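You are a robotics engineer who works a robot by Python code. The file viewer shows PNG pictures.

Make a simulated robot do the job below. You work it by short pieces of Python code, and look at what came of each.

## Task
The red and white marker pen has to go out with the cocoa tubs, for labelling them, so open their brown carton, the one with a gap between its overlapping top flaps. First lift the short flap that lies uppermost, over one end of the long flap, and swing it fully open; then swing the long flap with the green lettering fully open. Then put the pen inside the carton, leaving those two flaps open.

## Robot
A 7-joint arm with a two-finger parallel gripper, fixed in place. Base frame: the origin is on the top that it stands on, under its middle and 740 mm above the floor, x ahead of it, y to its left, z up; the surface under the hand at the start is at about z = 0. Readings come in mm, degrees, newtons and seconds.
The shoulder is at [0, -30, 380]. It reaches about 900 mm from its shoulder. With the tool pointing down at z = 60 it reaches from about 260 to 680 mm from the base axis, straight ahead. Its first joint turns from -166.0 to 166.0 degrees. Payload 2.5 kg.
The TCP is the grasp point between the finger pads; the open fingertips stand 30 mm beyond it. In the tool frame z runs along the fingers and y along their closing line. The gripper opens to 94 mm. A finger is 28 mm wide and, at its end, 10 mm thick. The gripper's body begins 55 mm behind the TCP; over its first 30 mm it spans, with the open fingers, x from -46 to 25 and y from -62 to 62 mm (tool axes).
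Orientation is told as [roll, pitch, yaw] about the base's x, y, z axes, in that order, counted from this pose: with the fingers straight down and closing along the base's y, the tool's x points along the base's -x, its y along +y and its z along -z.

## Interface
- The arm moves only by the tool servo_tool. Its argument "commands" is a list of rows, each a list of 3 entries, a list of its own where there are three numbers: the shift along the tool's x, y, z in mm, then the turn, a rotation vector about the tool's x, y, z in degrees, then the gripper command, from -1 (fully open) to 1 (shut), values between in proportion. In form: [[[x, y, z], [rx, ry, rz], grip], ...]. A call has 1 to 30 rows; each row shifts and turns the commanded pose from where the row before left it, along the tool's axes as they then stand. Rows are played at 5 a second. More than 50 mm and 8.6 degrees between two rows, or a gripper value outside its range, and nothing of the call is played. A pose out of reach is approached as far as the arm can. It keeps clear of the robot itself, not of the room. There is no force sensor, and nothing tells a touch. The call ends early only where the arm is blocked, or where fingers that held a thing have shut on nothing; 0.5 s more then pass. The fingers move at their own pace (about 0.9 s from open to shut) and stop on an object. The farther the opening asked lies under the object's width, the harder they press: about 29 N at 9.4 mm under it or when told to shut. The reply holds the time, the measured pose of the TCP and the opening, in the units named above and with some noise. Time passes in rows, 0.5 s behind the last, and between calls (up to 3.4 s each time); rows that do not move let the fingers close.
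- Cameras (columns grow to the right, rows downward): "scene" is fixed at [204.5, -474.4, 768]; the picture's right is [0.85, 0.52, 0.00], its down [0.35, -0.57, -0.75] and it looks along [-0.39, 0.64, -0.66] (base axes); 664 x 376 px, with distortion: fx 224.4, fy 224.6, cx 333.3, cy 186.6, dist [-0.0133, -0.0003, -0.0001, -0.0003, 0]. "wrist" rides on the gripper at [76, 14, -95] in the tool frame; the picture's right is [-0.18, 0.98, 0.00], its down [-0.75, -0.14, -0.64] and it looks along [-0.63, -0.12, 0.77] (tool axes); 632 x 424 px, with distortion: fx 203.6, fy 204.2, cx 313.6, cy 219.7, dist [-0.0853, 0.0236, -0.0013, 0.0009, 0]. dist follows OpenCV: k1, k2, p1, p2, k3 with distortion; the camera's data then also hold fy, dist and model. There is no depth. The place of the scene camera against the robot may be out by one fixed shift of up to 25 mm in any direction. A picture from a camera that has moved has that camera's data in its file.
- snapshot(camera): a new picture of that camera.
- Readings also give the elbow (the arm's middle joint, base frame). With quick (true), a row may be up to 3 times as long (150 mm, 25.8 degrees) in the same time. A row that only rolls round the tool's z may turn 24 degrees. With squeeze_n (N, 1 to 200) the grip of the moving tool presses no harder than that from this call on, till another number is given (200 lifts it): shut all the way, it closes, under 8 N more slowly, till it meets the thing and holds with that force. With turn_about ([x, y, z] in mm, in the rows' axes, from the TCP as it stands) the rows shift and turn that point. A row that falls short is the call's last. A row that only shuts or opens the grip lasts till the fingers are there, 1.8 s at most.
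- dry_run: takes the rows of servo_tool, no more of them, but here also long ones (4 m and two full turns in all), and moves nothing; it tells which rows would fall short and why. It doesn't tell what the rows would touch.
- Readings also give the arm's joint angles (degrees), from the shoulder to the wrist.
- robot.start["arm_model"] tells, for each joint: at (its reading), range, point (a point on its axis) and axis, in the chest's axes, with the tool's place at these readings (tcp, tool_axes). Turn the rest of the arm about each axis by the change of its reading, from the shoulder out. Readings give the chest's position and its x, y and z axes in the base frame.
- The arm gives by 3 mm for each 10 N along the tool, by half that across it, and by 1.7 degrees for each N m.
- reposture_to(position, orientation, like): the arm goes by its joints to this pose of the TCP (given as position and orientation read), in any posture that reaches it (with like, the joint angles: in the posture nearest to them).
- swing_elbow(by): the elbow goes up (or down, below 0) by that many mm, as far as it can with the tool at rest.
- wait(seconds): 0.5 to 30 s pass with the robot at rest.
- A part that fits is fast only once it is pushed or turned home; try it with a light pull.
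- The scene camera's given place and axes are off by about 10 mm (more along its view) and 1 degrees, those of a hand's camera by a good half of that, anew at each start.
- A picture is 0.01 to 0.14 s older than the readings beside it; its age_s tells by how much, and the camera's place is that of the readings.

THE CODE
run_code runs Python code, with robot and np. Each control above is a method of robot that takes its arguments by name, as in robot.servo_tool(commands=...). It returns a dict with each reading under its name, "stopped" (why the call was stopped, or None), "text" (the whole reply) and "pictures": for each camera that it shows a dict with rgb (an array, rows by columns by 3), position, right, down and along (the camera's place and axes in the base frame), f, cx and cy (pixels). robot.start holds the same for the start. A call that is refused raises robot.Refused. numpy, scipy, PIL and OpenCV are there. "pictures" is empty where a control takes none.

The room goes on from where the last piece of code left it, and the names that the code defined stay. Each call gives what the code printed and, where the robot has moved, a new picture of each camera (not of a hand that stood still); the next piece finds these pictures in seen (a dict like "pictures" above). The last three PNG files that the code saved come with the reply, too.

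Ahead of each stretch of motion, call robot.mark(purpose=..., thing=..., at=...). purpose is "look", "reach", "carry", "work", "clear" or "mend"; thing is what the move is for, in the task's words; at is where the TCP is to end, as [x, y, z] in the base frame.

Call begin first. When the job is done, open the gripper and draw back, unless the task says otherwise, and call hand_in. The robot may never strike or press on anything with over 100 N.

Request:
begin()

```text
The code runs in /workdir/runs/start0.
time_s: 0.0
position: [396.3, -149.2, 490.6]
orientation: [0.0, 0.0, 0.0]
opening: 94.2
joint angles: [17.3, 8.4, 0.5, 95.2, -0.1, 76.4, -16.8]
elbow: [92.3, -56.7, 735.7]
chest position: [-0.7, 0.7, 379.8]
chest axes: [[1.0, 0.0, 0.0], [0.0, 1.0, 0.0], [0.0, 0.0, 1.0]]
at 0 s; pictures: scene, wrist
```

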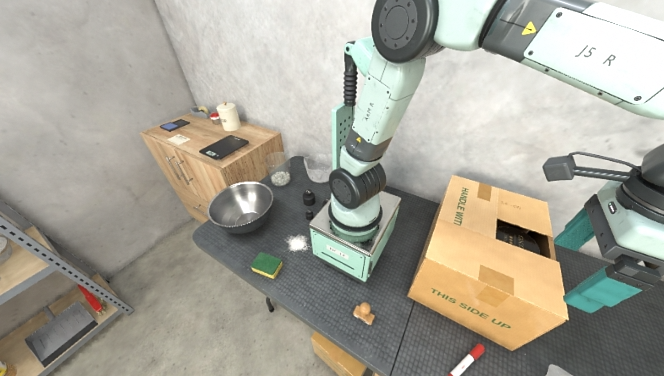

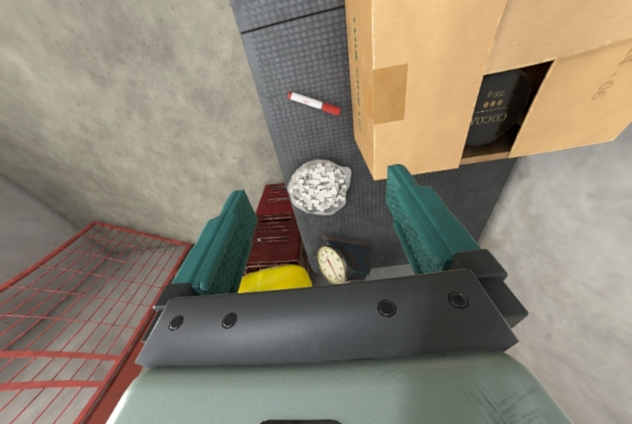

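```python
import cv2, json
from PIL import Image
st=robot.start
print({k:v for k,v in st.items() if k not in('pictures',)})
for k,p in st['pictures'].items():
    print(k,{a:b for a,b in p.items() if a!='rgb'})
def save(p,name,box=None,s=3):
    im=Image.fromarray(p['rgb'])
    if box: im=im.crop(box)
    im=im.resize((int(im.width*s),int(im.height*s)),Image.LANCZOS); im.save(name)
S0=st['pictures']['scene'];W0=st['pictures']['wrist']
save(S0,'s.png',(390,150,664,376),5)
save(W0,'w.png',(260,0,632,230),4)
```

```text
{'stopped': None, 'text': 'time_s: 0.0\nposition: [396.3, -149.2, 490.6]\norientation: [0.0, 0.0, 0.0]\nopening: 94.2\njoint angles: [17.3, 8.4, 0.5, 95.2, -0.1, 76.4, -16.8]\nelbow: [92.3, -56.7, 735.7]\nchest position: [-0.7, 0.7, 379.8]\nchest axes: [[1.0, 0.0, 0.0], [0.0, 1.0, 0.0], [0.0, 0.0, 1.0]]', 'time_s': 0.0, 'position': [396.3, -149.2, 490.6], 'orientation': [0.0, 0.0, 0.0], 'opening': 94.2, 'joint angles': [17.3, 8.4, 0.5, 95.2, -0.1, 76.4, -16.8], 'elbow': [92.3, -56.7, 735.7], 'chest position': [-0.7, 0.7, 379.8], 'chest axes': [[1.0, 0.0, 0.0], [0.0, 1.0, 0.0], [0.0, 0.0, 1.0]], 'arm_model': {'at': [17.31, 8.45, 0.54, 95.16, -0.09, 76.39, -16.76], 'range': [[-164.0, 164.0], [-84.0, 118.0], [-147.0, 147.0], [2.0, 147.0], [-164.0, 164.0], [-115.0, 115.0], [-172.0, 172.0]], 'point': [[0.0, -30.0, -110.0], [0.0, -30.0, 0.0], [15.4, -34.8, 108.5], [86.6, -56.6, 356.3], [191.5, -88.3, 368.1], [396.8, -150.1, 316.2], [396.8, -150.1, 246.2]], 'axis': [[0.0, 0.0, -1.0], [0.2976, 0.9547, 0.0], [0.1402, -0.0437, 0.9892], [0.2887, 0.9574, 0.0014], [0.9306, -0.2803, -0.2353], [0.2884, 0.9575, -0.0001], [0.0, -0.0001, -1.0]], 'slides': [False, False, False, False, False, False, False], 'tcp': [396.8, -150.1, 111.2], 'tool_axes': [[-1.0, -0.0001, 0.0], [-0.0001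, 1.0, -0.0001], [0.0, -0.0001, -1.0]]}}
scene {'position': array([ 204.5, -474.4,  768. ]), 'right': array([0.8543, 0.5198, 0.    ]), 'down': array([ 0.3456, -0.5679, -0.7471]), 'along': array([-0.3884,  0.6382, -0.6648]), 'f': 224.4, 'cx': 333.3, 'cy': 186.6, 'fy': 224.6, 'dist': array([-0.0133, -0.0003, -0.0001, -0.0003,  0.    ]), 'model': 'radial', 'age_s': 0.114}
wrist {'position': array([ 321.1, -136.6,  585.5]), 'right': array([1.844e-01, 9.828e-01, 7.000e-04]), 'down': array([ 0.7531, -0.1419,  0.6424]), 'along': array([ 0.6315, -0.1179, -0.7664]), 'f': 203.6, 'cx': 313.6, 'cy': 219.7, 'fy': 204.2, 'dist': array([-0.0853,  0.0236, -0.0013,  0.0009,  0.    ]), 'model': 'radial', 'age_s': 0.092}
at 0 s; pictures: s.png, w.png
```

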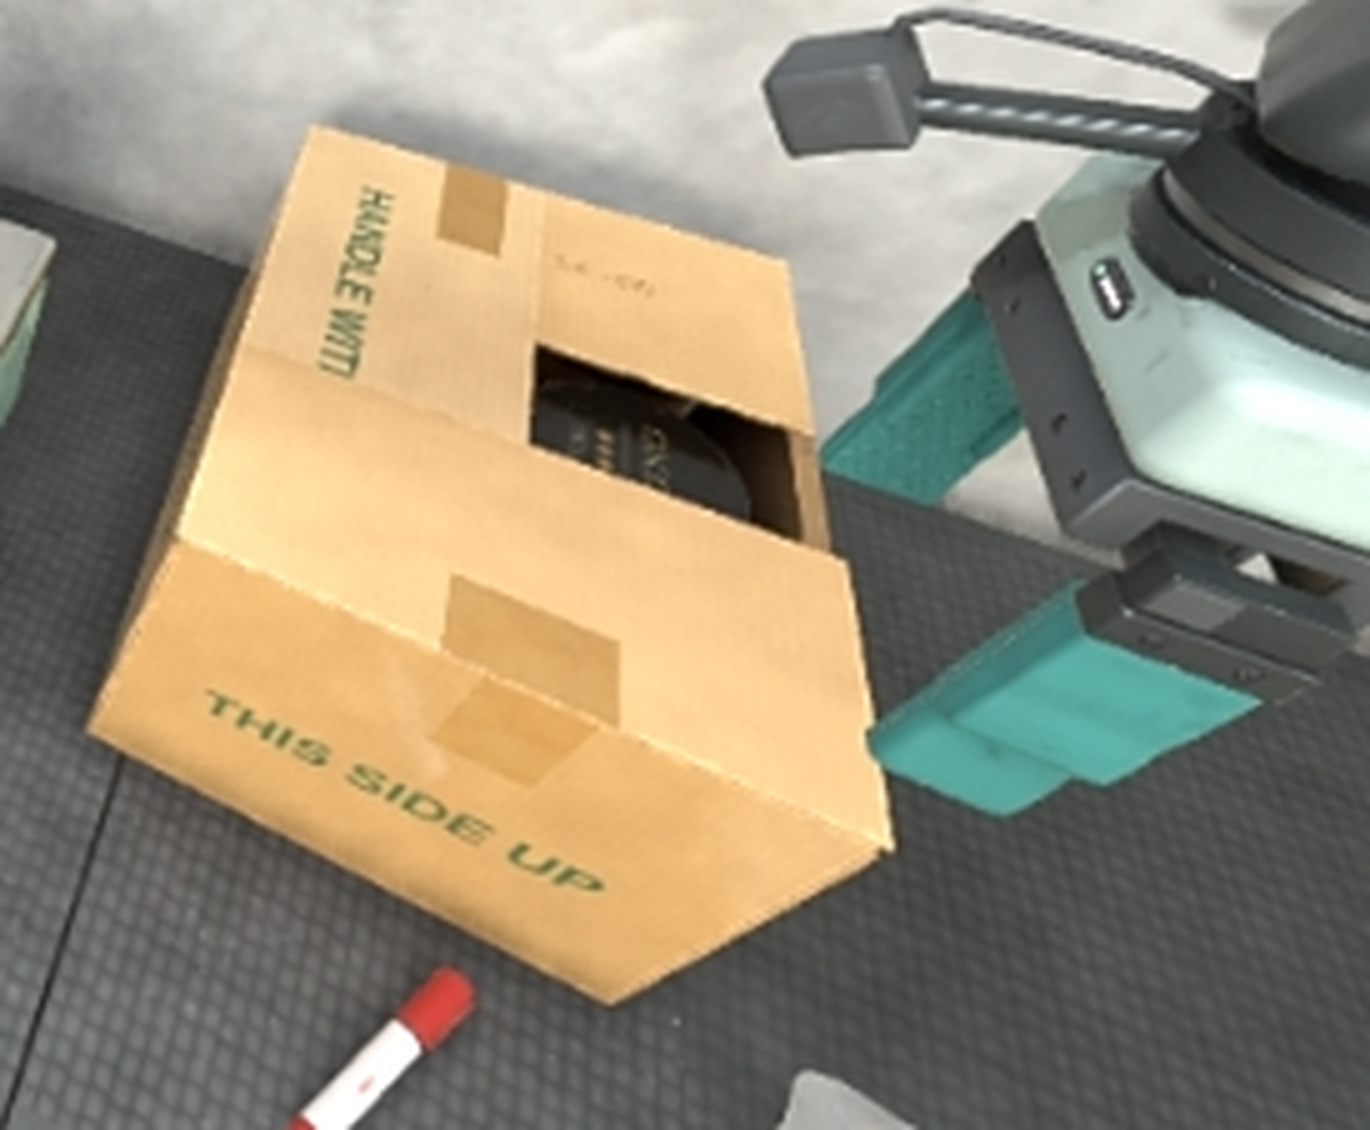

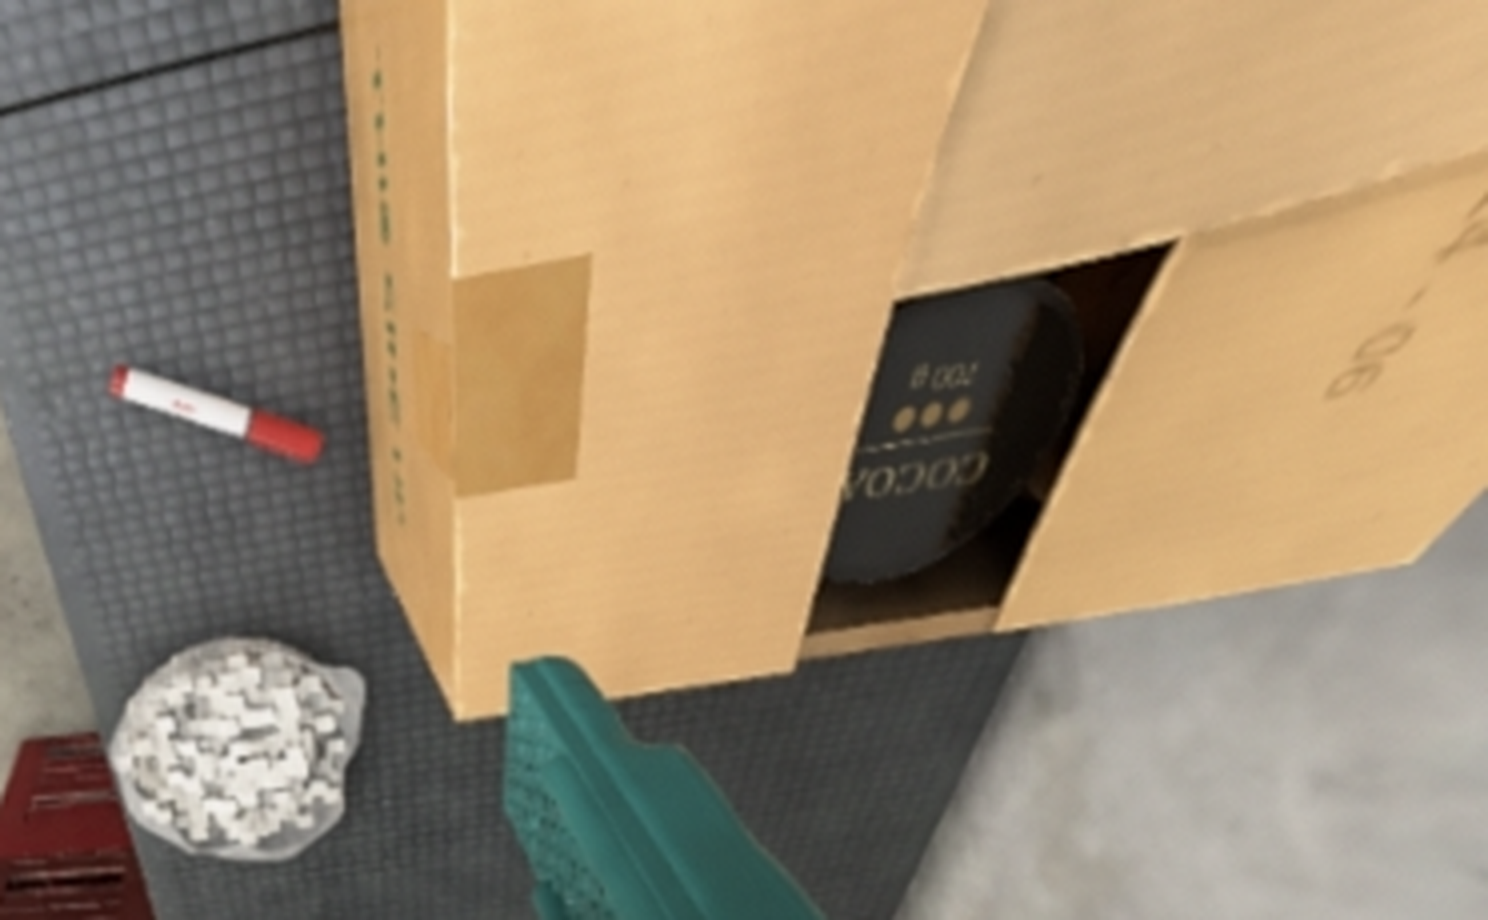

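```python
def ray(p,uv):
    K=np.array([[p['f'],0,p['cx']],[0,p['fy'],p['cy']],[0,0,1]])
    n=cv2.undistortPointsIter(np.array([[uv]],float),K,np.array(p['dist'],float),None,None,(3,100,1e-9))[0,0]
    d=n[0]*p['right']+n[1]*p['down']+p['along']
    return np.array(p['position'],float),d/np.linalg.norm(d)
def tri(*obs):
    A=np.zeros((3,3));b=np.zeros(3);rs=[ray(p,uv) for p,uv in obs]
    for o,d in rs:
        M=np.eye(3)-np.outer(d,d);A+=M;b+=M@o
    X=np.linalg.solve(A,b)
    return X,[np.linalg.norm(np.cross(X-o,d)) for o,d in rs]
def onz(p,uv,z):
    o,d=ray(p,uv);return o+d*(z-o[2])/d[2]
def proj(p,X):
    X=np.atleast_2d(np.array(X,float))-p['position']
    R=np.array([p['right'],p['down'],p['along']])
    K=np.array([[p['f'],0,p['cx']],[0,p['fy'],p['cy']],[0,0,1]])
    return cv2.projectPoints((X@R.T).reshape(-1,1,3),np.zeros(3),np.zeros(3),K,np.array(p['dist'],float))[0].reshape(-1,2)
np.set_printoptions(precision=1,suppress=True)
sz=lambda x,y:(390+x/5-.5,150+y/5-.5)
wz=lambda x,y:(260+x/4-.5,y/4-.5)
pairs={'nearhingeR':((893,850),(457,720)),'nearfreeR':((847,562),(795,671)),'gapNL':((531,443),(893,299)),'gapFL':((537,343),(1181,236)),'farfreeR':((813,437),(997,630)),'farhingeR':((787,262),(1415,562)),'botR':((611,1003),(381,560)),
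't1':((440,652),(453,279)),'t2':((453,574),(593,253)),'t3':((621,642),(577,478)),'t4':((620,727),(456,497)),'pencap':((460,978),(322,447)),'penmid':((409,1035),(249,424))}
for k,(a,b) in pairs.items():
    X,e=tri((S0,sz(*a)),(W0,wz(*b)));print(k,X,np.array(e))
for k,a in {'botL':(88,730),'botR':(611,1003)}.items(): print(k,onz(S0,sz(*a),0))
print(onz(W0,wz(381,560),0))
```

```text
nearhingeR [560.6 -50.4 207.4] [10.6 10.6]
nearfreeR [577.3 144.8 181.2] [10.2 10.2]
gapNL [393.4  95.4 237.7] [13.3 13.3]
gapFL [388.8 166.9 254. ] [13.8 13.8]
farfreeR [592.8 287.7 144.2] [10.6 10.6]
farhingeR [581.3 459.6 164.4] [12.5 12.5]
botR [557.5 -54.5 -31.6] [13. 13.]
t1 [364.3 -59.4 225.1] [13.7 13.7]
t2 [364.2 -11.4 229.4] [14.3 14.3]
t3 [445.7  -3.9 217.6] [12.8 12.8]
t4 [444.4 -55.9 220. ] [12.8 12.8]
pencap [468.9 -93.6 -11.7] [16. 16.]
penmid [ 445.4 -140.1   -7.9] [16.2 16.2]
botL [251.1 -76.3   0. ]
botR [556.8 -72.1   0. ]
[532.6 -56.4   0. ]
at 0 s; pictures: none, as the robot has not moved
```

```python
def avg(cam,n=6):
    ps=[robot.snapshot(camera=cam)['pictures'][cam] for _ in range(n)]
    p=dict(ps[-1]);p['rgb']=np.mean([q['rgb'] for q in ps],0).astype(np.uint8)
    for k in('position','right','down','along'): p[k]=np.mean([q[k] for q in ps],0)
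    return p
def over(p,name,box,s,pts=(),lines=()):
    im=np.array(Image.fromarray(p['rgb']).crop(box).resize(((box[2]-box[0])*s,(box[3]-box[1])*s),Image.LANCZOS))
    f=lambda X:((proj(p,X)+.5-np.array(box[:2]))*s)
    for X in pts:
        u=f(X)[0];cv2.circle(im,(int(u[0]),int(u[1])),4,(255,0,255),-1)
    for a,b in lines:
        u=f(np.linspace(a,b,12)).astype(np.int32);cv2.polylines(im,[u],False,(0,0,255),1,cv2.LINE_AA)
    Image.fromarray(im).save(name)
T=np.array([396.3,-149.2,490.6])
pts=[T+[dx,dy,-30] for dx in(-14,14) for dy in(-57,-47,47,57)]+[W0['position']]
over(S0,'s.png',(520,130,664,330),7,pts)
over(W0,'w.png',(130,130,530,340),4,pts[:-1])
over(S0,'s2.png',(280,0,460,300),4,[[0,0,0],[0,-30,270],[0,-30,380],st['elbow']],[([0,-30,0],[0,-30,380])])
```

```text
at 0 s; pictures: s.png, w.png, s2.png
```

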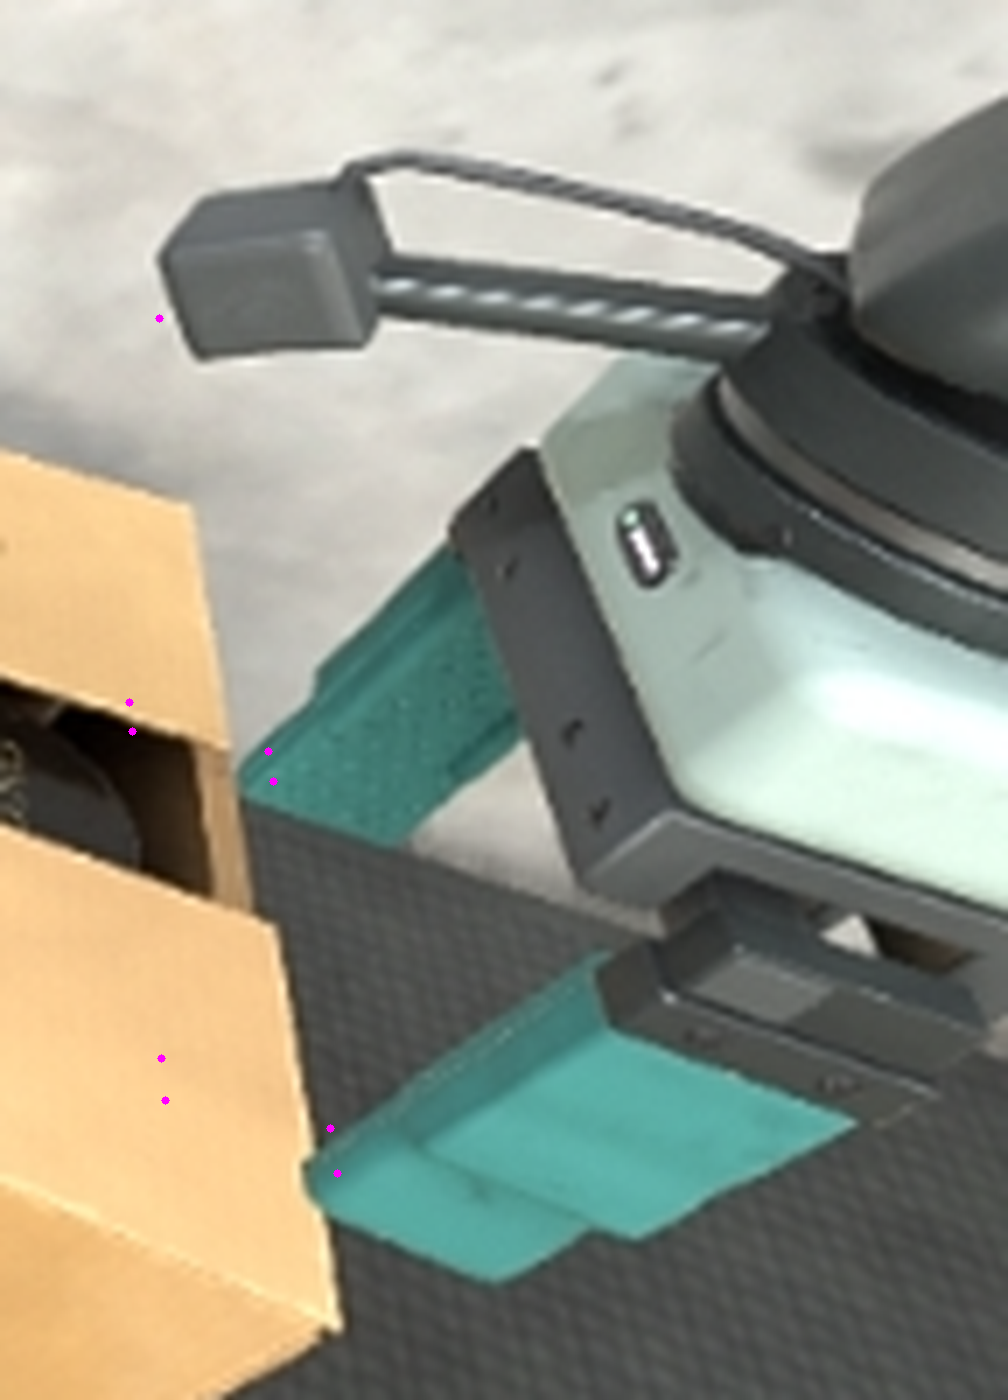

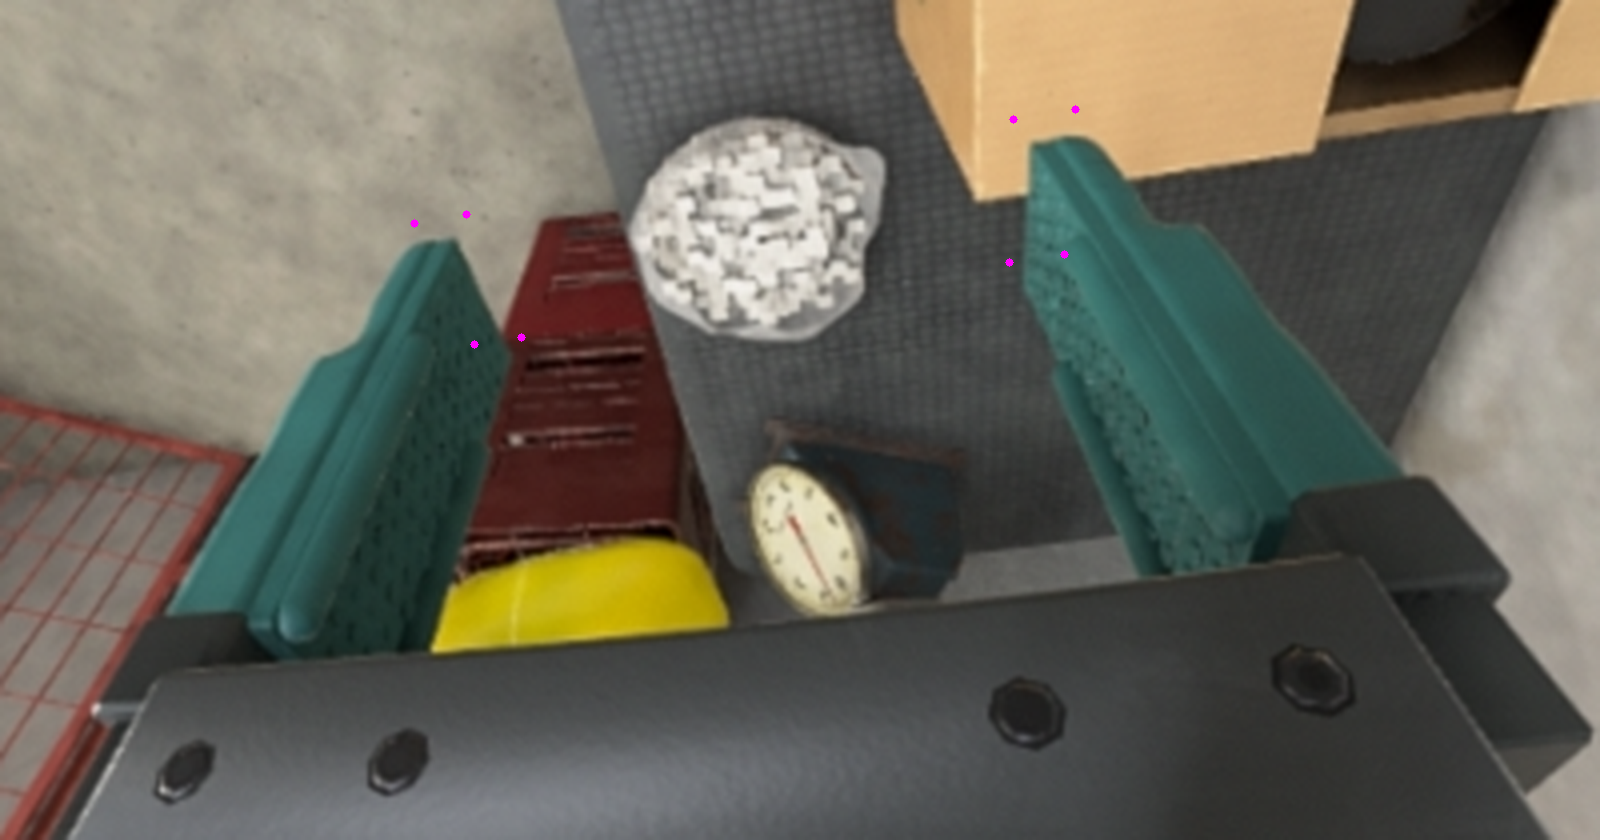

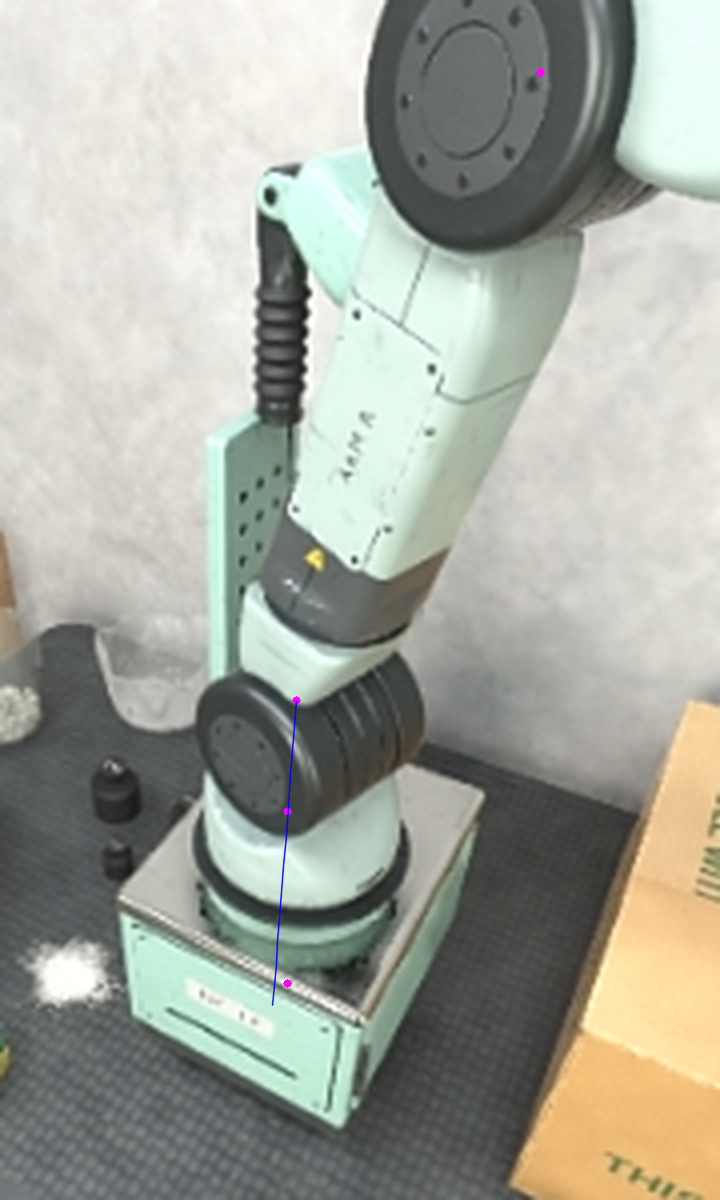

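```python
from scipy.optimize import least_squares
from scipy.spatial.transform import Rotation as Rot
R0=np.diag([-1.,1,-1])
def Rof(o): return Rot.from_euler('xyz',o,degrees=True).as_matrix()@R0
def oof(R): return Rot.from_matrix(R@R0).as_euler('xyz',degrees=True)
def adj(p,d,r):
    q=dict(p);M=Rot.from_rotvec(np.radians(r)).as_matrix()
    q['position']=p['position']+d
    for k in('right','down','along'):q[k]=M@p[k]
    return q
Cw0=np.array([W0['right'],W0['down'],W0['along']]).T
def adjw(p,d,r):  # d,r given in base axes at start pose
    C=np.array([p['right'],p['down'],p['along']]).T;M=C@Cw0.T
    return adj(p,M@d,M@r)
s7=lambda x,y:(520+x/7-.5,130+y/7-.5); w4=lambda x,y:(130+x/4-.5,130+y/4-.5)
fs=[((-14,47),s7(243,797)),((14,47),s7(397,848)),((-14,-57),s7(312,1208)),((14,-57),s7(499,1285)),((-14,-47),s7(305,1160))]
fw=[((-14,-47),w4(455,240)),((14,-47),w4(511,352)),((-14,47),w4(1032,144)),((14,47),w4(1026,287))]
def model(c):
    x0,y0,yaw,Wd,L,H,f1,h1,f2,h2,f3,h3=c
    u=np.array([np.cos(np.radians(yaw)),np.sin(np.radians(yaw)),0]);v=np.array([-u[1],u[0],0]);z=np.array([0,0,1.])
    P=lambda a,b,h:np.array([x0,y0,0])+a*u+b*v+h*z
    return dict(nearhingeR=P(Wd,0,H),nearhingeL=P(0,0,H),botR=P(Wd,0,0),botL=P(0,0,0),nearfreeR=P(Wd,f1,H+h1),nearfreeL=P(0,f1,H+h1),farhingeR=P(Wd,L,H-6),farL=P(0,L,H-3),farfreeR=P(Wd,L-f2,H-6+h2),gapFL=P(f3,L-f2,H-3+h3))
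sobs={k:sz(*v[0]) for k,v in pairs.items()};wobs={k:wz(*v[1]) for k,v in pairs.items()}
sobs.update(nearhingeL=sz(178,540),botL=sz(88,730),nearfreeL=sz(240,345),farL=sz(312,126))
def res(x):
    s=adj(S0,x[:3],x[3:6]);w=adjw(W0,x[6:9],x[9:12]);m=model(x[12:24])
    r=[x[:3]/15,x[3:6]/.7,x[6:9]/4,x[9:12]/.4,x[[19,21,23]]/8]
    for (a,b),uv in fs:r.append((proj(s,T+[a,b,-30])[0]-uv)/1.2)
    for (a,b),uv in fw:r.append((proj(w,T+[a,b,-30])[0]-uv)/1.2)
    for k,X in m.items():
        if k in sobs:r.append((proj(s,X)[0]-sobs[k])/.7)
        if k in wobs:r.append((proj(w,X)[0]-wobs[k])/.7)
    for k in('t1','t2','t3','t4','pencap','penmid'):
        X,e=tri((s,sobs[k]),(w,wobs[k]))
        r+= [(proj(s,X)[0]-sobs[k])/.7,(proj(w,X)[0]-wobs[k])/.7]
        if k in('t1','t4'):r.append([(X[2]-x[17])/1.5])
        if k[0]=='p':r.append([(X[2]-10)/2])
    return np.concatenate(r)
x=np.r_[np.zeros(12),250,-60,0,300,430,220,150,0,150,0,150,0]
o=least_squares(res,x);x=o.x;print(x,o.cost);print(o.fun)
print(np.sqrt(np.diag(np.linalg.inv(o.jac.T@o.jac))))
for k,v in model(x[12:]).items():print(k,v)
s=adj(S0,x[:3],x[3:6]);w=adjw(W0,x[6:9],x[9:12])
for k in pairs:print(k,*tri((s,sobs[k]),(w,wobs[k])))
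```

```text
[-12.9  14.3  -2.4   0.2   1.2  -0.2   0.5   0.2  -7.6  -0.4   0.2   0.2
 223.6 -62.2   0.4 302.1 414.9 236.1 156.1   0.7 160.7  -1.7 159.4  -4.5] 14.702750883974458
[-0.9  1.  -0.2  0.3  1.8 -0.2  0.1  0.1 -1.9 -0.9  0.4  0.4  0.1 -0.2
 -0.6  0.4  0.   0.3  0.3 -0.3 -0.3  0.2  0.  -0.3 -0.2  0.4 -1.2  0.7
  1.7 -0.5 -0.7 -0.6  0.1 -0.  -0.   0.2  0.4  0.1 -0.4  0.6  0.2  0.1
 -1.2  0.1  1.  -0.3  0.1 -0.3 -0.1  0.4 -0.8 -0.2  0.5 -0.  -0.1 -0.4
 -0.8  0.2 -0.1 -0.2  0.1 -0.6  0.2  0.2  0.3  0.1  0.1  0.1 -0.2 -1.4
 -0.2 -0.1 -0.1  0.3 -0.1 -0.  -0.   0.1 -0.1 -0.  -0.   0.1  1.9 -0.3
 -0.2 -0.   0.3 -0.5 -0.3 -0.2 -0.   0.3  0. ]
[2.4 2.5 2.1 0.2 0.2 0.3 0.9 0.8 1.  0.2 0.2 0.3 1.9 2.  0.3 1.6 3.1 1.3
 1.8 1.9 2.5 2.1 1.5 2.2]
nearhingeR [525.7 -60.2 236.1]
nearhingeL [223.6 -62.2 236.1]
botR [525.7 -60.2   0. ]
botL [223.6 -62.2   0. ]
nearfreeR [524.6  95.9 236.9]
nearfreeL [222.5  93.9 236.9]
farhingeR [522.9 354.7 230.1]
farL [220.8 352.6 233.1]
farfreeR [524.  194.  228.4]
gapFL [381.2 193.  228.6]
nearhingeR [525.3 -60.5 236.2] [np.float64(0.2791729555776706), np.float64(0.27917295557774185)]
nearfreeR [525.   96.5 236.7] [np.float64(0.07062059233070157), np.float64(0.07062059233057359)]
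gapNL [378.2  91.9 242.7] [np.float64(0.49311107926354236), np.float64(0.4931110792635779)]
gapFL [379.9 186.5 235. ] [np.float64(0.1321326623562884), np.float64(0.1321326623562524)]
farfreeR [524.8 195.8 226.6] [np.float64(0.061624007137134625), np.float64(0.06162400713700556)]
farhingeR [512.9 330.7 247.2] [np.float64(0.18500123494078288), np.float64(0.1850012349408766)]
botR [526.6 -60.1  -0.6] [np.float64(1.5985308863884196), np.float64(1.598530886388398)]
t1 [349.4 -59.6 234.1] [np.float64(0.18924836933913333), np.float64(0.18924836933924596)]
t2 [349.6 -12.3 236.4] [np.float64(0.27023966375706776), np.float64(0.270239663757016)]
t3 [423.1 -13.4 238.7] [np.float64(0.07658585580263794), np.float64(0.07658585580263115)]
t4 [422.8 -60.9 238.9] [np.float64(0.11186203868958094), np.float64(0.11186203868946425)]
pencap [446.1 -94.3   9.1] [np.float64(0.47345088365454974), np.float64(0.4734508836546358)]
penmid [ 424.4 -138.2   10. ] [np.float64(0.4557614960274524), np.float64(0.45576149602748894)]
at 0 s; pictures: none, as the robot has not moved
```

```python
cal=x.copy()
CS=lambda p:adj(p,cal[:3],cal[3:6]); CW=lambda p:adjw(p,cal[6:9],cal[9:12])
print('tub dots',tri((s,sz(606,452)),(w,wz(932,414))))
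print('pen',onz(w,wz(322,447),9),onz(w,wz(112,379),9))
s4=lambda x,y:(280+x/4-.5,y/4-.5)
for z in(150,180,200,220):print(z,[onz(s,s4(*a),z) for a in[(120,893),(360,1018),(485,795)]])
print('table far edge',onz(s,sz(0,185),0),onz(s,sz(1050,560),0),onz(w,wz(1030,635),0))
print('table near',onz(w,(232,5),0),onz(w,(312,275),0),'jug',onz(w,(320,187),0),onz(w,(320,187),100))
am=st['arm_model']
def fk(q,full=False):
    M=np.eye(4);P=[]
    for i in range(7):
        a=np.array(am['axis'][i]);a/=np.linalg.norm(a);p=np.array(am['point'][i])
        P.append(M[:3,:3]@p+M[:3,3]+[0,0,380])
        R=Rot.from_rotvec(a*np.radians(q[i]-am['at'][i])).as_matrix();N=np.eye(4);N[:3,:3]=R;N[:3,3]=p-R@p;M=M@N
    t=M[:3,:3]@np.array(am['tcp'])+M[:3,3]+[0,0,380];R=M[:3,:3]@np.array(am['tool_axes']).T
    return (t,R,np.array(P)) if full else (t,R)
cur=[np.array([396.5,-149.6,490.9]),Rof([0,0,0])]
def mkrows(poses,start=None):
    p,R=start or cur;rows=[]
    for q,Q,g in poses:
        rows.append([(R.T@(np.array(q)-p)).tolist(),Rot.from_matrix(R.T@Q).as_rotvec(degrees=True).tolist(),float(g)]);p,R=np.array(q,float),Q
    return rows
def seg(a,b,g,dmax=35,amax=7,n=None):
    rv=Rot.from_matrix(a[1].T@b[1]).as_rotvec()
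    n=n or max(1,int(np.ceil(max(np.linalg.norm(np.array(b[0])-a[0])/dmax,np.degrees(np.linalg.norm(rv))/amax))))
    return [(np.array(a[0])+(np.array(b[0])-a[0])*t,a[1]@Rot.from_rotvec(rv*t).as_matrix(),g) for t in np.arange(1,n+1)/n]
def R1(phi):
    c,s_=np.cos(np.radians(phi)),np.sin(np.radians(phi));z=np.array([0,-c,-s_]);xx=np.array([0,-s_,c]);return np.array([xx,np.cross(z,xx),z]).T
ps=[([452,165,300],R1(55),1),([452,112,225],R1(55),1),([452,70,350],R1(60),1),([452,-40,390],R1(60),1),([452,-180,270],R1(90),1)]
print(robot.dry_run(commands=mkrows(ps))['text'])
SA=avg('scene');WA=avg('wrist')
def gam(p,g=.5):
    q=dict(p);q['rgb']=(255*(p['rgb']/255.)**g).astype(np.uint8);return q
save(gam(SA),'s.png',(485,205,570,275),12);save(gam(WA),'w.png',(450,45,570,180),8)
```

```text
tub dots (array([430.4, 148.1, 204.1]), [np.float64(0.03497277582710686), np.float64(0.03497277582698624)])
pen [445.7 -94.2   9. ] [ 383.5 -216.7    9. ]
150 [array([-157.5,  -65.8,  150. ]), array([ 77.3, -73.5, 150. ]), array([ 80.3, 217.1, 150. ])]
180 [array([-140.5,  -85. ,  180. ]), array([ 82.9, -92.3, 180. ]), array([ 85.7, 184.1, 180. ])]
200 [array([-129.2,  -97.8,  200. ]), array([  86.6, -104.9,  200. ]), array([ 89.3, 162.1, 200. ])]
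220 [array([-117.9, -110.6,  220. ]), array([  90.3, -117.4,  220. ]), array([ 92.9, 140.1, 220. ])]
table far edge [-25.5 438.2   0. ] [807.4 423.9   0. ] [664.6 438.3   0. ]
table near [ 203.9 -289.1    0. ] [1135.3 -298.1    0. ] jug [ 663.  -181.7    0. ] [ 603.9 -173.9  100. ]
every row is in reach
at 0 s; pictures: scene, wrist, s.png, w.png
```

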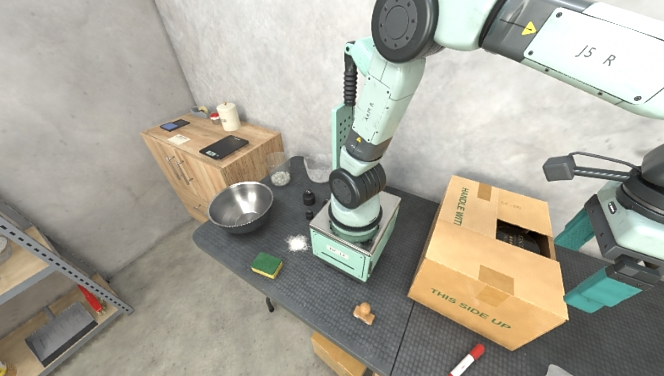

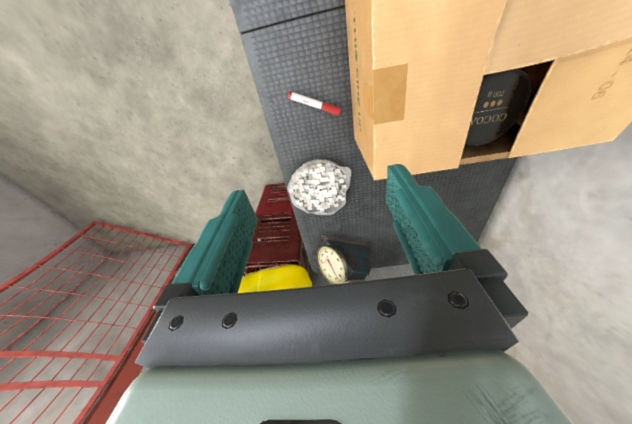

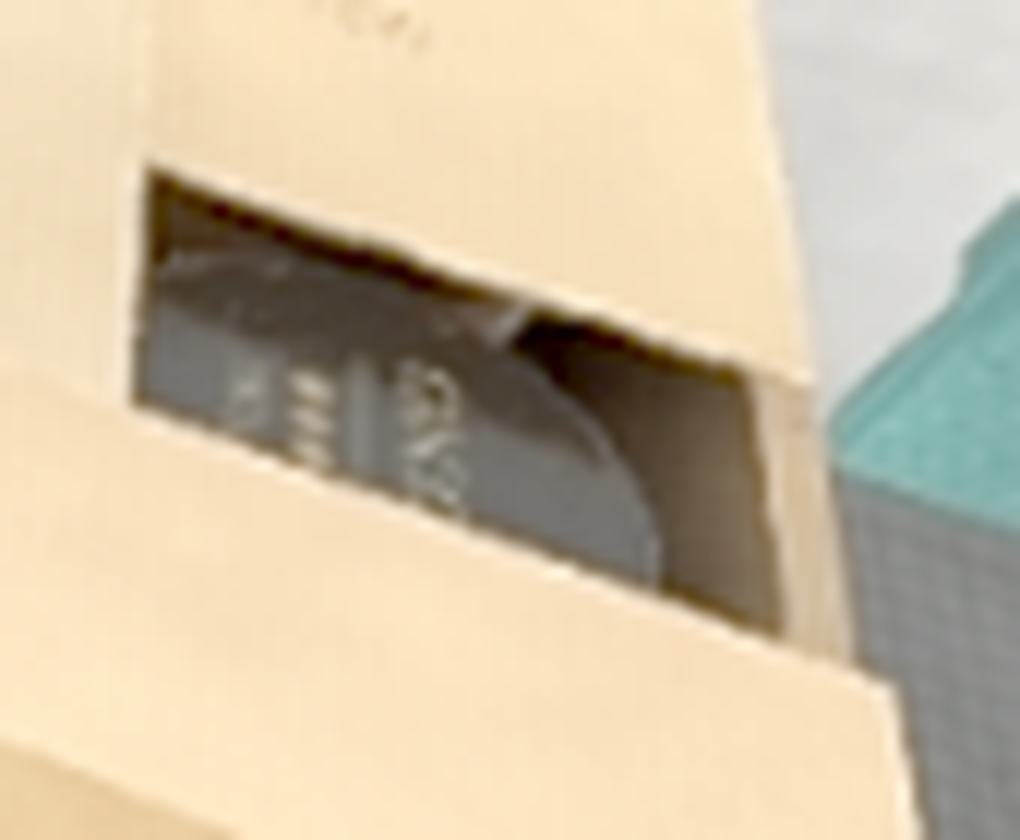

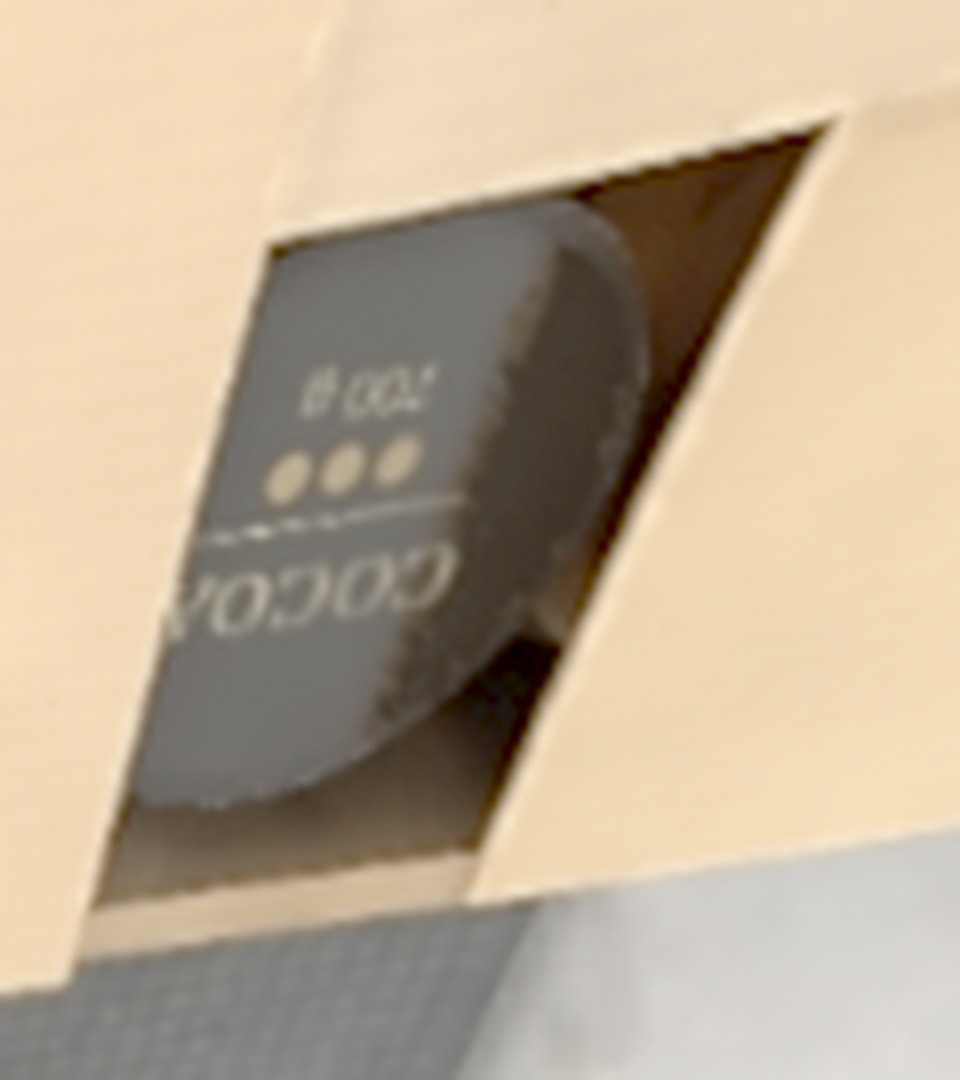

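```python
def ease(n): 
    w_=np.ones(n); 
    if n>=4: w_[0]=w_[-1]=.5
    return np.cumsum(w_)/w_.sum()
def line(a,b,g,dmax=40,amax=7.5):
    rv=Rot.from_matrix(a[1].T@b[1]).as_rotvec();a0=np.array(a[0],float);b0=np.array(b[0],float)
    n=max(1,int(np.ceil(max(np.linalg.norm(b0-a0)/dmax,np.degrees(np.linalg.norm(rv))/amax))))
    if n>=3:n+=1
    return [(a0+(b0-a0)*t,a[1]@Rot.from_rotvec(rv*t).as_matrix(),g) for t in ease(n)]
log=[]
def go(poses,**kw):
    global cur,last
    r=robot.servo_tool(commands=mkrows(poses),**kw);last=r;log.append(r)
    print('aim',poses[-1][0],oof(poses[-1][1]),'got',r['position'],r['orientation'],'open',r['opening'],'q',r['joint angles'],'elbow',r['elbow'],'stopped',r['stopped'])
    if r['stopped']: print(r['text']);cur=[np.array(r['position']),Rof(r['orientation'])]
    else: cur=[np.array(poses[-1][0],float),poses[-1][1]]
    return r
def poseF(F,R,off=(0,47,30)): return [np.array(F,float)-R@np.array(off,float),R]
Ra=lambda phi:Rof([phi-90,0,0])
tgt=poseF([450,150,280],Ra(40))
ps=line(cur,tgt,-1)
print(robot.dry_run(commands=mkrows(ps+[(*poseF([450,80,218],Ra(40)),-1),(*poseF([450,-60,366],Ra(55)),-1),(*poseF([450,-190,236],Ra(95)),-1)]))['text'])
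robot.mark(purpose='reach',thing='the short flap that lies uppermost',at=tgt[0].tolist())
r=go(ps)
W1=avg('wrist',4);save(gam(W1,.7),'w.png',None,2.5)
```

```text
every row is in reach
aim [450.  142.8 335.3] [-50.   0.   0.] got [449.6, 142.1, 335.2] [-50.3, -0.1, 0.0] open 94.2 q [-31.2, 42.3, 7.9, 83.8, -42.1, 92.0, 52.2] elbow [232.9, 116.8, 624.5] stopped None
at 2 s; pictures: scene, wrist, w.png
```

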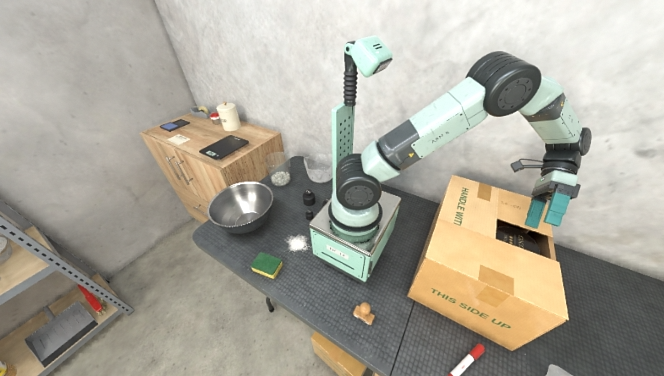

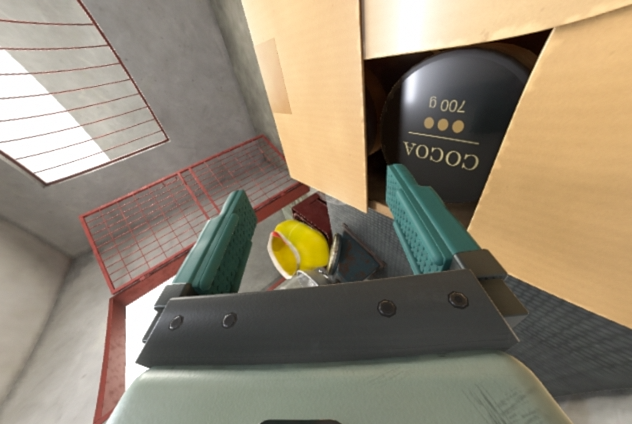

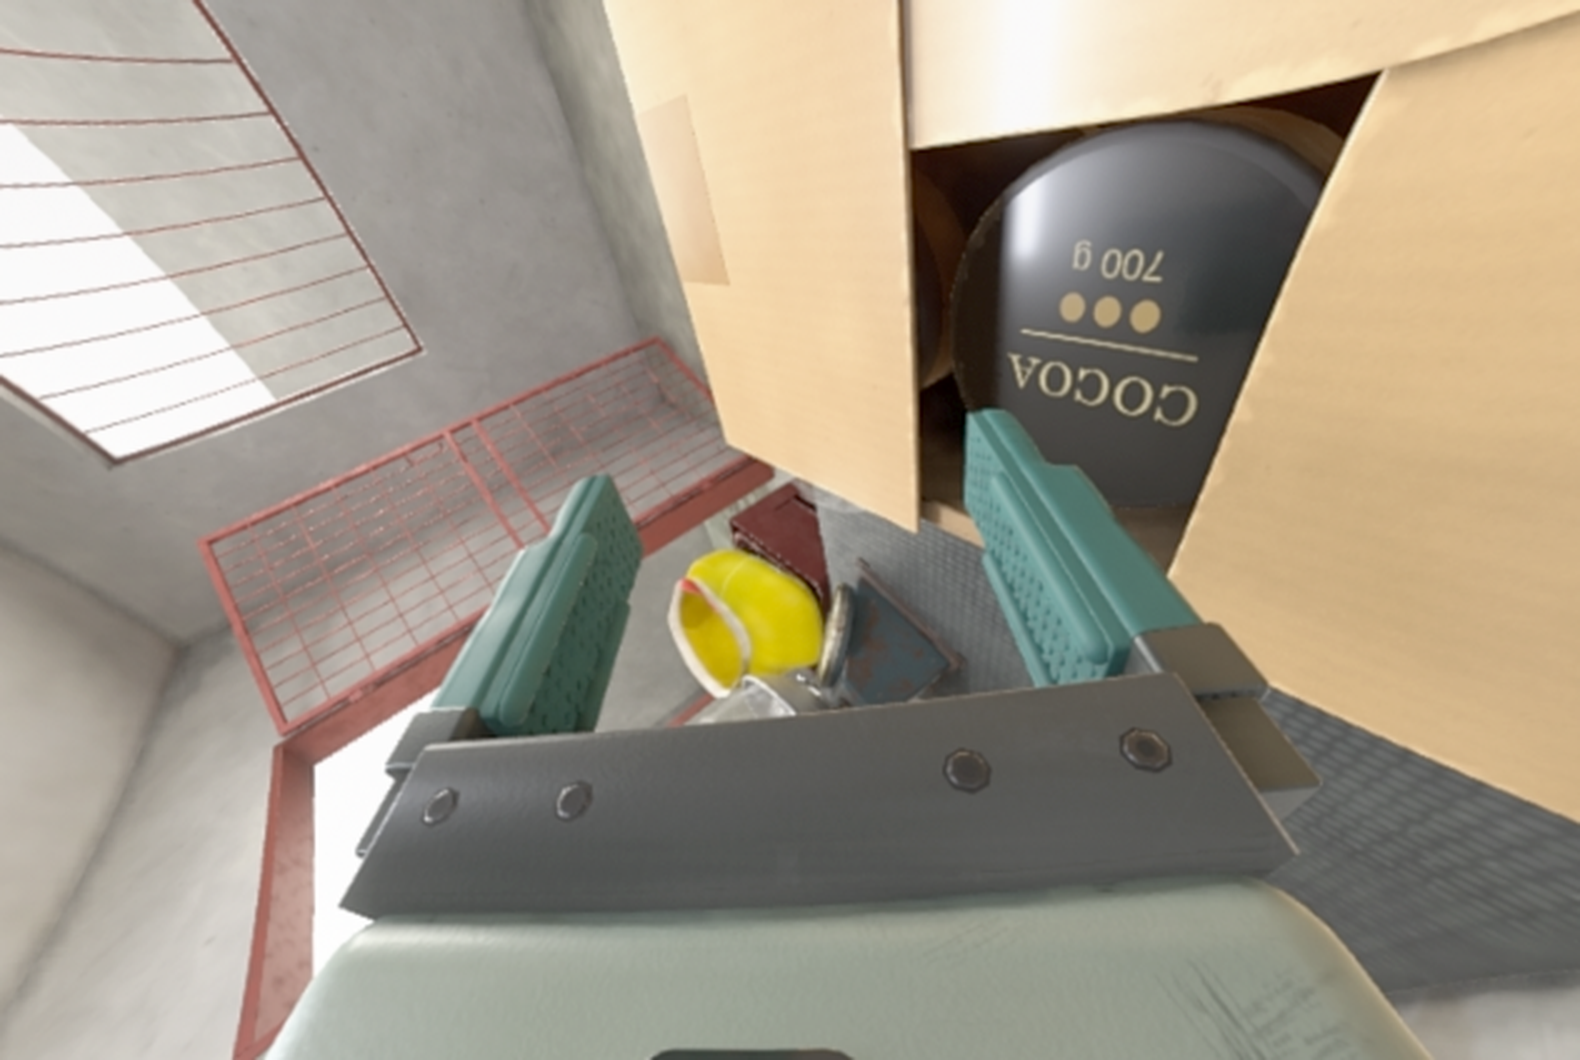

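```python
z25=lambda x,y:(x/2.5-.5,y/2.5-.5)
w8=lambda x,y:(450+x/8-.5,45+y/8-.5); s12=lambda x,y:(485+x/12-.5,205+y/12-.5)
w1obs=dict(nearhingeR=z25(727,443),nearfreeR=z25(918,531),t2=z25(687,93),t3=z25(730,286),t4=z25(684,281),farfreeR=z25(1170,582),d1=z25(1072,307),d2=z25(1107,311),d3=z25(1145,315),lineE=z25(1197,359),gapFL=z25(1384,69))
wobs.update(d1=w8(288,477),d2=w8(343,469),d3=w8(398,460),lineE=w8(470,497))
sobs.update(d2=s12(312,421),d3=s12(312,386))
for k in w1obs: print(k,*tri((w,wobs[k]),(CW(W1),w1obs[k])))
def res2(x):
    s=adj(S0,x[:3],x[3:6]);w=adjw(WA,x[6:9],x[9:12]);w1=adjw(W1,x[6:9],x[9:12]);m=model(x[12:24])
    r=[x[:3]/15,x[3:6]/.7,x[6:9]/4,x[9:12]/.4,x[[19,21,23]]/8]
    for (a,b),uv in fs:r.append((proj(s,T+[a,b,-30])[0]-uv)/1.2)
    for (a,b),uv in fw:r.append((proj(w,T+[a,b,-30])[0]-uv)/1.2)
    del m['gapFL']
    V=((s,sobs),(w,wobs),(w1,w1obs))
    for k in('t1','t2','t3','t4','pencap','penmid','d1','d2','d3','lineE'):
        X,e=tri(*[(c,ob[k]) for c,ob in V if k in ob]);m[k]=X
        if k in('t1','t4'):r.append([(X[2]-x[17])/1.5])
        if k[0]=='p':r.append([(X[2]-10)/2])
    for k,X in m.items():
        for c,ob in V:
            if k in ob:r.append((proj(c,X)[0]-ob[k])/.7)
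    res2.m=m
    return np.concatenate(r)
o=least_squares(res2,cal,loss='soft_l1');print(o.x,o.cost);print(o.fun);res2(o.x)
for k,v in res2.m.items():print(k,v)
cal=o.x.copy()
print('gapFL',tri((CW(WA),wobs['gapFL']),(CW(W1),w1obs['gapFL']),(CS(S0),sobs['gapFL'])))
zt=res2.m['d2'][2]
print([onz(CW(W1),z25(*a),zt) for a in[(955,320),(1000,200),(1170,118),(1310,185),(1150,508)]])
print([onz(CW(W1),z25(*a),237) for a in[(900,10),(908,150),(913,300),(917,500)]])
print([onz(CW(W1),z25(*a),232) for a in[(915,149),(1150,118),(1384,69),(1570,12)]])
```

```text
nearhingeR [524.9 -60.6 238.2] [np.float64(0.9737101121713727), np.float64(0.9737101121715548)]
nearfreeR [525.4  96.8 236.4] [np.float64(0.1950277540730115), np.float64(0.1950277540728664)]
t2 [349.7 -12.5 237. ] [np.float64(0.3647565155613768), np.float64(0.3647565155612154)]
t3 [424.4 -12.8 237.5] [np.float64(0.9250460581328505), np.float64(0.9250460581327042)]
t4 [424.1 -60.3 236.7] [np.float64(0.7388496505891199), np.float64(0.7388496505891613)]
farfreeR [519.1 194.2 222.2] [np.float64(7.416681850217176), np.float64(7.416681850217214)]
d1 [431.7 137.4 203.6] [np.float64(1.1001618156099324), np.float64(1.100161815610098)]
d2 [431.8 148.6 203.6] [np.float64(1.0177422847512299), np.float64(1.017742284751175)]
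d3 [431.8 159.8 203.6] [np.float64(0.961982124858282), np.float64(0.9619821248581766)]
lineE [441.5 176.8 205.3] [np.float64(1.131077541184008), np.float64(1.1310775411841147)]
gapFL [382.2 194.  227.1] [np.float64(1.047312158881276), np.float64(1.0473121588813241)]
[-13.8  17.9  -3.7   0.1   1.2  -0.5   0.2   0.5  -8.5  -0.3  -0.   -0.1
 225.7 -61.3   0.  301.3 415.  236.3 156.8  -0.3 156.7  -8.6 143.7   0. ] 37.69182668418727
[-0.9  1.2 -0.2  0.2  1.7 -0.8  0.   0.1 -2.1 -0.8 -0.1 -0.4 -0.  -1.1
  0.  -0.  -0.1 -0.   0.1 -0.3  0.   0.3  0.3 -0.3  0.1  0.2 -0.5  0.8
  2.3 -0.3 -0.7 -0.2  0.2 -1.   0.3 -0.4  0.2  0.2  0.1  0.1  0.5  1.8
 -0.3  0.1 -0.4  0.3  0.3 -0.2 -1.7  0.   1.1 -0.5 -0.1 -0.3 -0.5 -0.2
  0.1  0.4 -0.9 -0.1 -0.  -0.1 -0.  -0.3 -1.3 -2.   0.3 -0.9 -2.4 -0.2
 21.7  0.   0.1  0.1 -0.1 -0.4 -0.2 -0.   0.2  0.   0.9 -0.1  0.2  0.3
  0.3 -0.1 -0.4 -0.3  0.3  0.6  0.3 -0.3 -0.2 -0.2 -0.1  0.   0.2 -0.2
 -0.1  0.   0.2 -0.   0.2  0.1 -0.4  0.2  0.2  0.3 -0.1  0.1 -0.6  0.2
  0.4  0.8 -0.3 -0.  -0.5 -0.   0.2  0.1 -0.4]
nearhingeR [526.9 -61.  236.3]
nearhingeL [225.7 -61.3 236.3]
botR [526.9 -61.    0. ]
botL [225.7 -61.3   0. ]
nearfreeR [526.8  95.7 236.1]
nearfreeL [225.5  95.5 236.1]
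farhingeR [526.6 353.9 230.3]
farL [225.3 353.7 233.3]
farfreeR [526.7 197.2 221.7]
t1 [350.7 -59.6 234.8]
t2 [351.1 -12.2 236.5]
t3 [425.3 -12.8 237.4]
t4 [424.9 -60.  236.9]
pencap [447.8 -94.3   9.2]
penmid [ 425.8 -138.    10.4]
d1 [433.3 136.9 203.4]
d2 [433.2 148.3 203.7]
d3 [433.  159.5 204.1]
lineE [443.3 176.4 205. ]
gapFL (array([384.3, 193.4, 228. ]), [np.float64(0.7226785518330601), np.float64(0.5547140030231341), np.float64(1.160629314769807)])
[array([442.7,  91.5, 203.7]), array([402.1, 109. , 203.7]), array([386.3, 155. , 203.7]), array([402.5, 186.8, 203.7]), array([498. , 175.8, 203.7])]
[array([352.9,  98.9, 237. ]), array([382.8,  99.5, 237. ]), array([424.8,  98.7, 237. ]), array([508.2,  96.7, 237. ])]
[array([383.1,  97.9, 232. ]), array([383.8, 161.2, 232. ]), array([383.5, 194.3, 232. ]), array([383.4, 208.4, 232. ])]
at 2 s; pictures: none, as the robot has not moved
```

```python
def arc1(th,r=130,x=450):
    phi=40+max(0,th-40)*55/140
    return (*poseF([x,-61+r*np.cos(np.radians(th)),234+r*np.sin(np.radians(th))],Ra(phi)),-1)
ins=[(*poseF([450,y,z],Ra(40)),-1) for y,z in[(141,268),(124,246),(108,228),(95,219.5),(83,218.5),(74,222)]]
sw=[arc1(t) for t in[0,7,15,24,34,44,54,64,74,84,94,103,110]]
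robot.mark(purpose='work',thing='the short flap that lies uppermost',at=sw[-1][0].tolist())
r=go(ins+sw)
save(r['pictures']['scene'] if 'scene' in r['pictures'] else avg('scene',1),'s.png',(390,130,664,376),4)
```

```text
aim [ 450.  -137.4  401.9] [-22.5   0.    0. ] got [449.5, -136.6, 403.8] [-22.5, -0.2, -0.1] open 94.2 q [6.0, 18.0, 2.9, 100.8, -26.5, 62.4, 9.6] elbow [147.8, -43.8, 716.1] stopped None
at 7 s; pictures: scene, wrist, s.png
```

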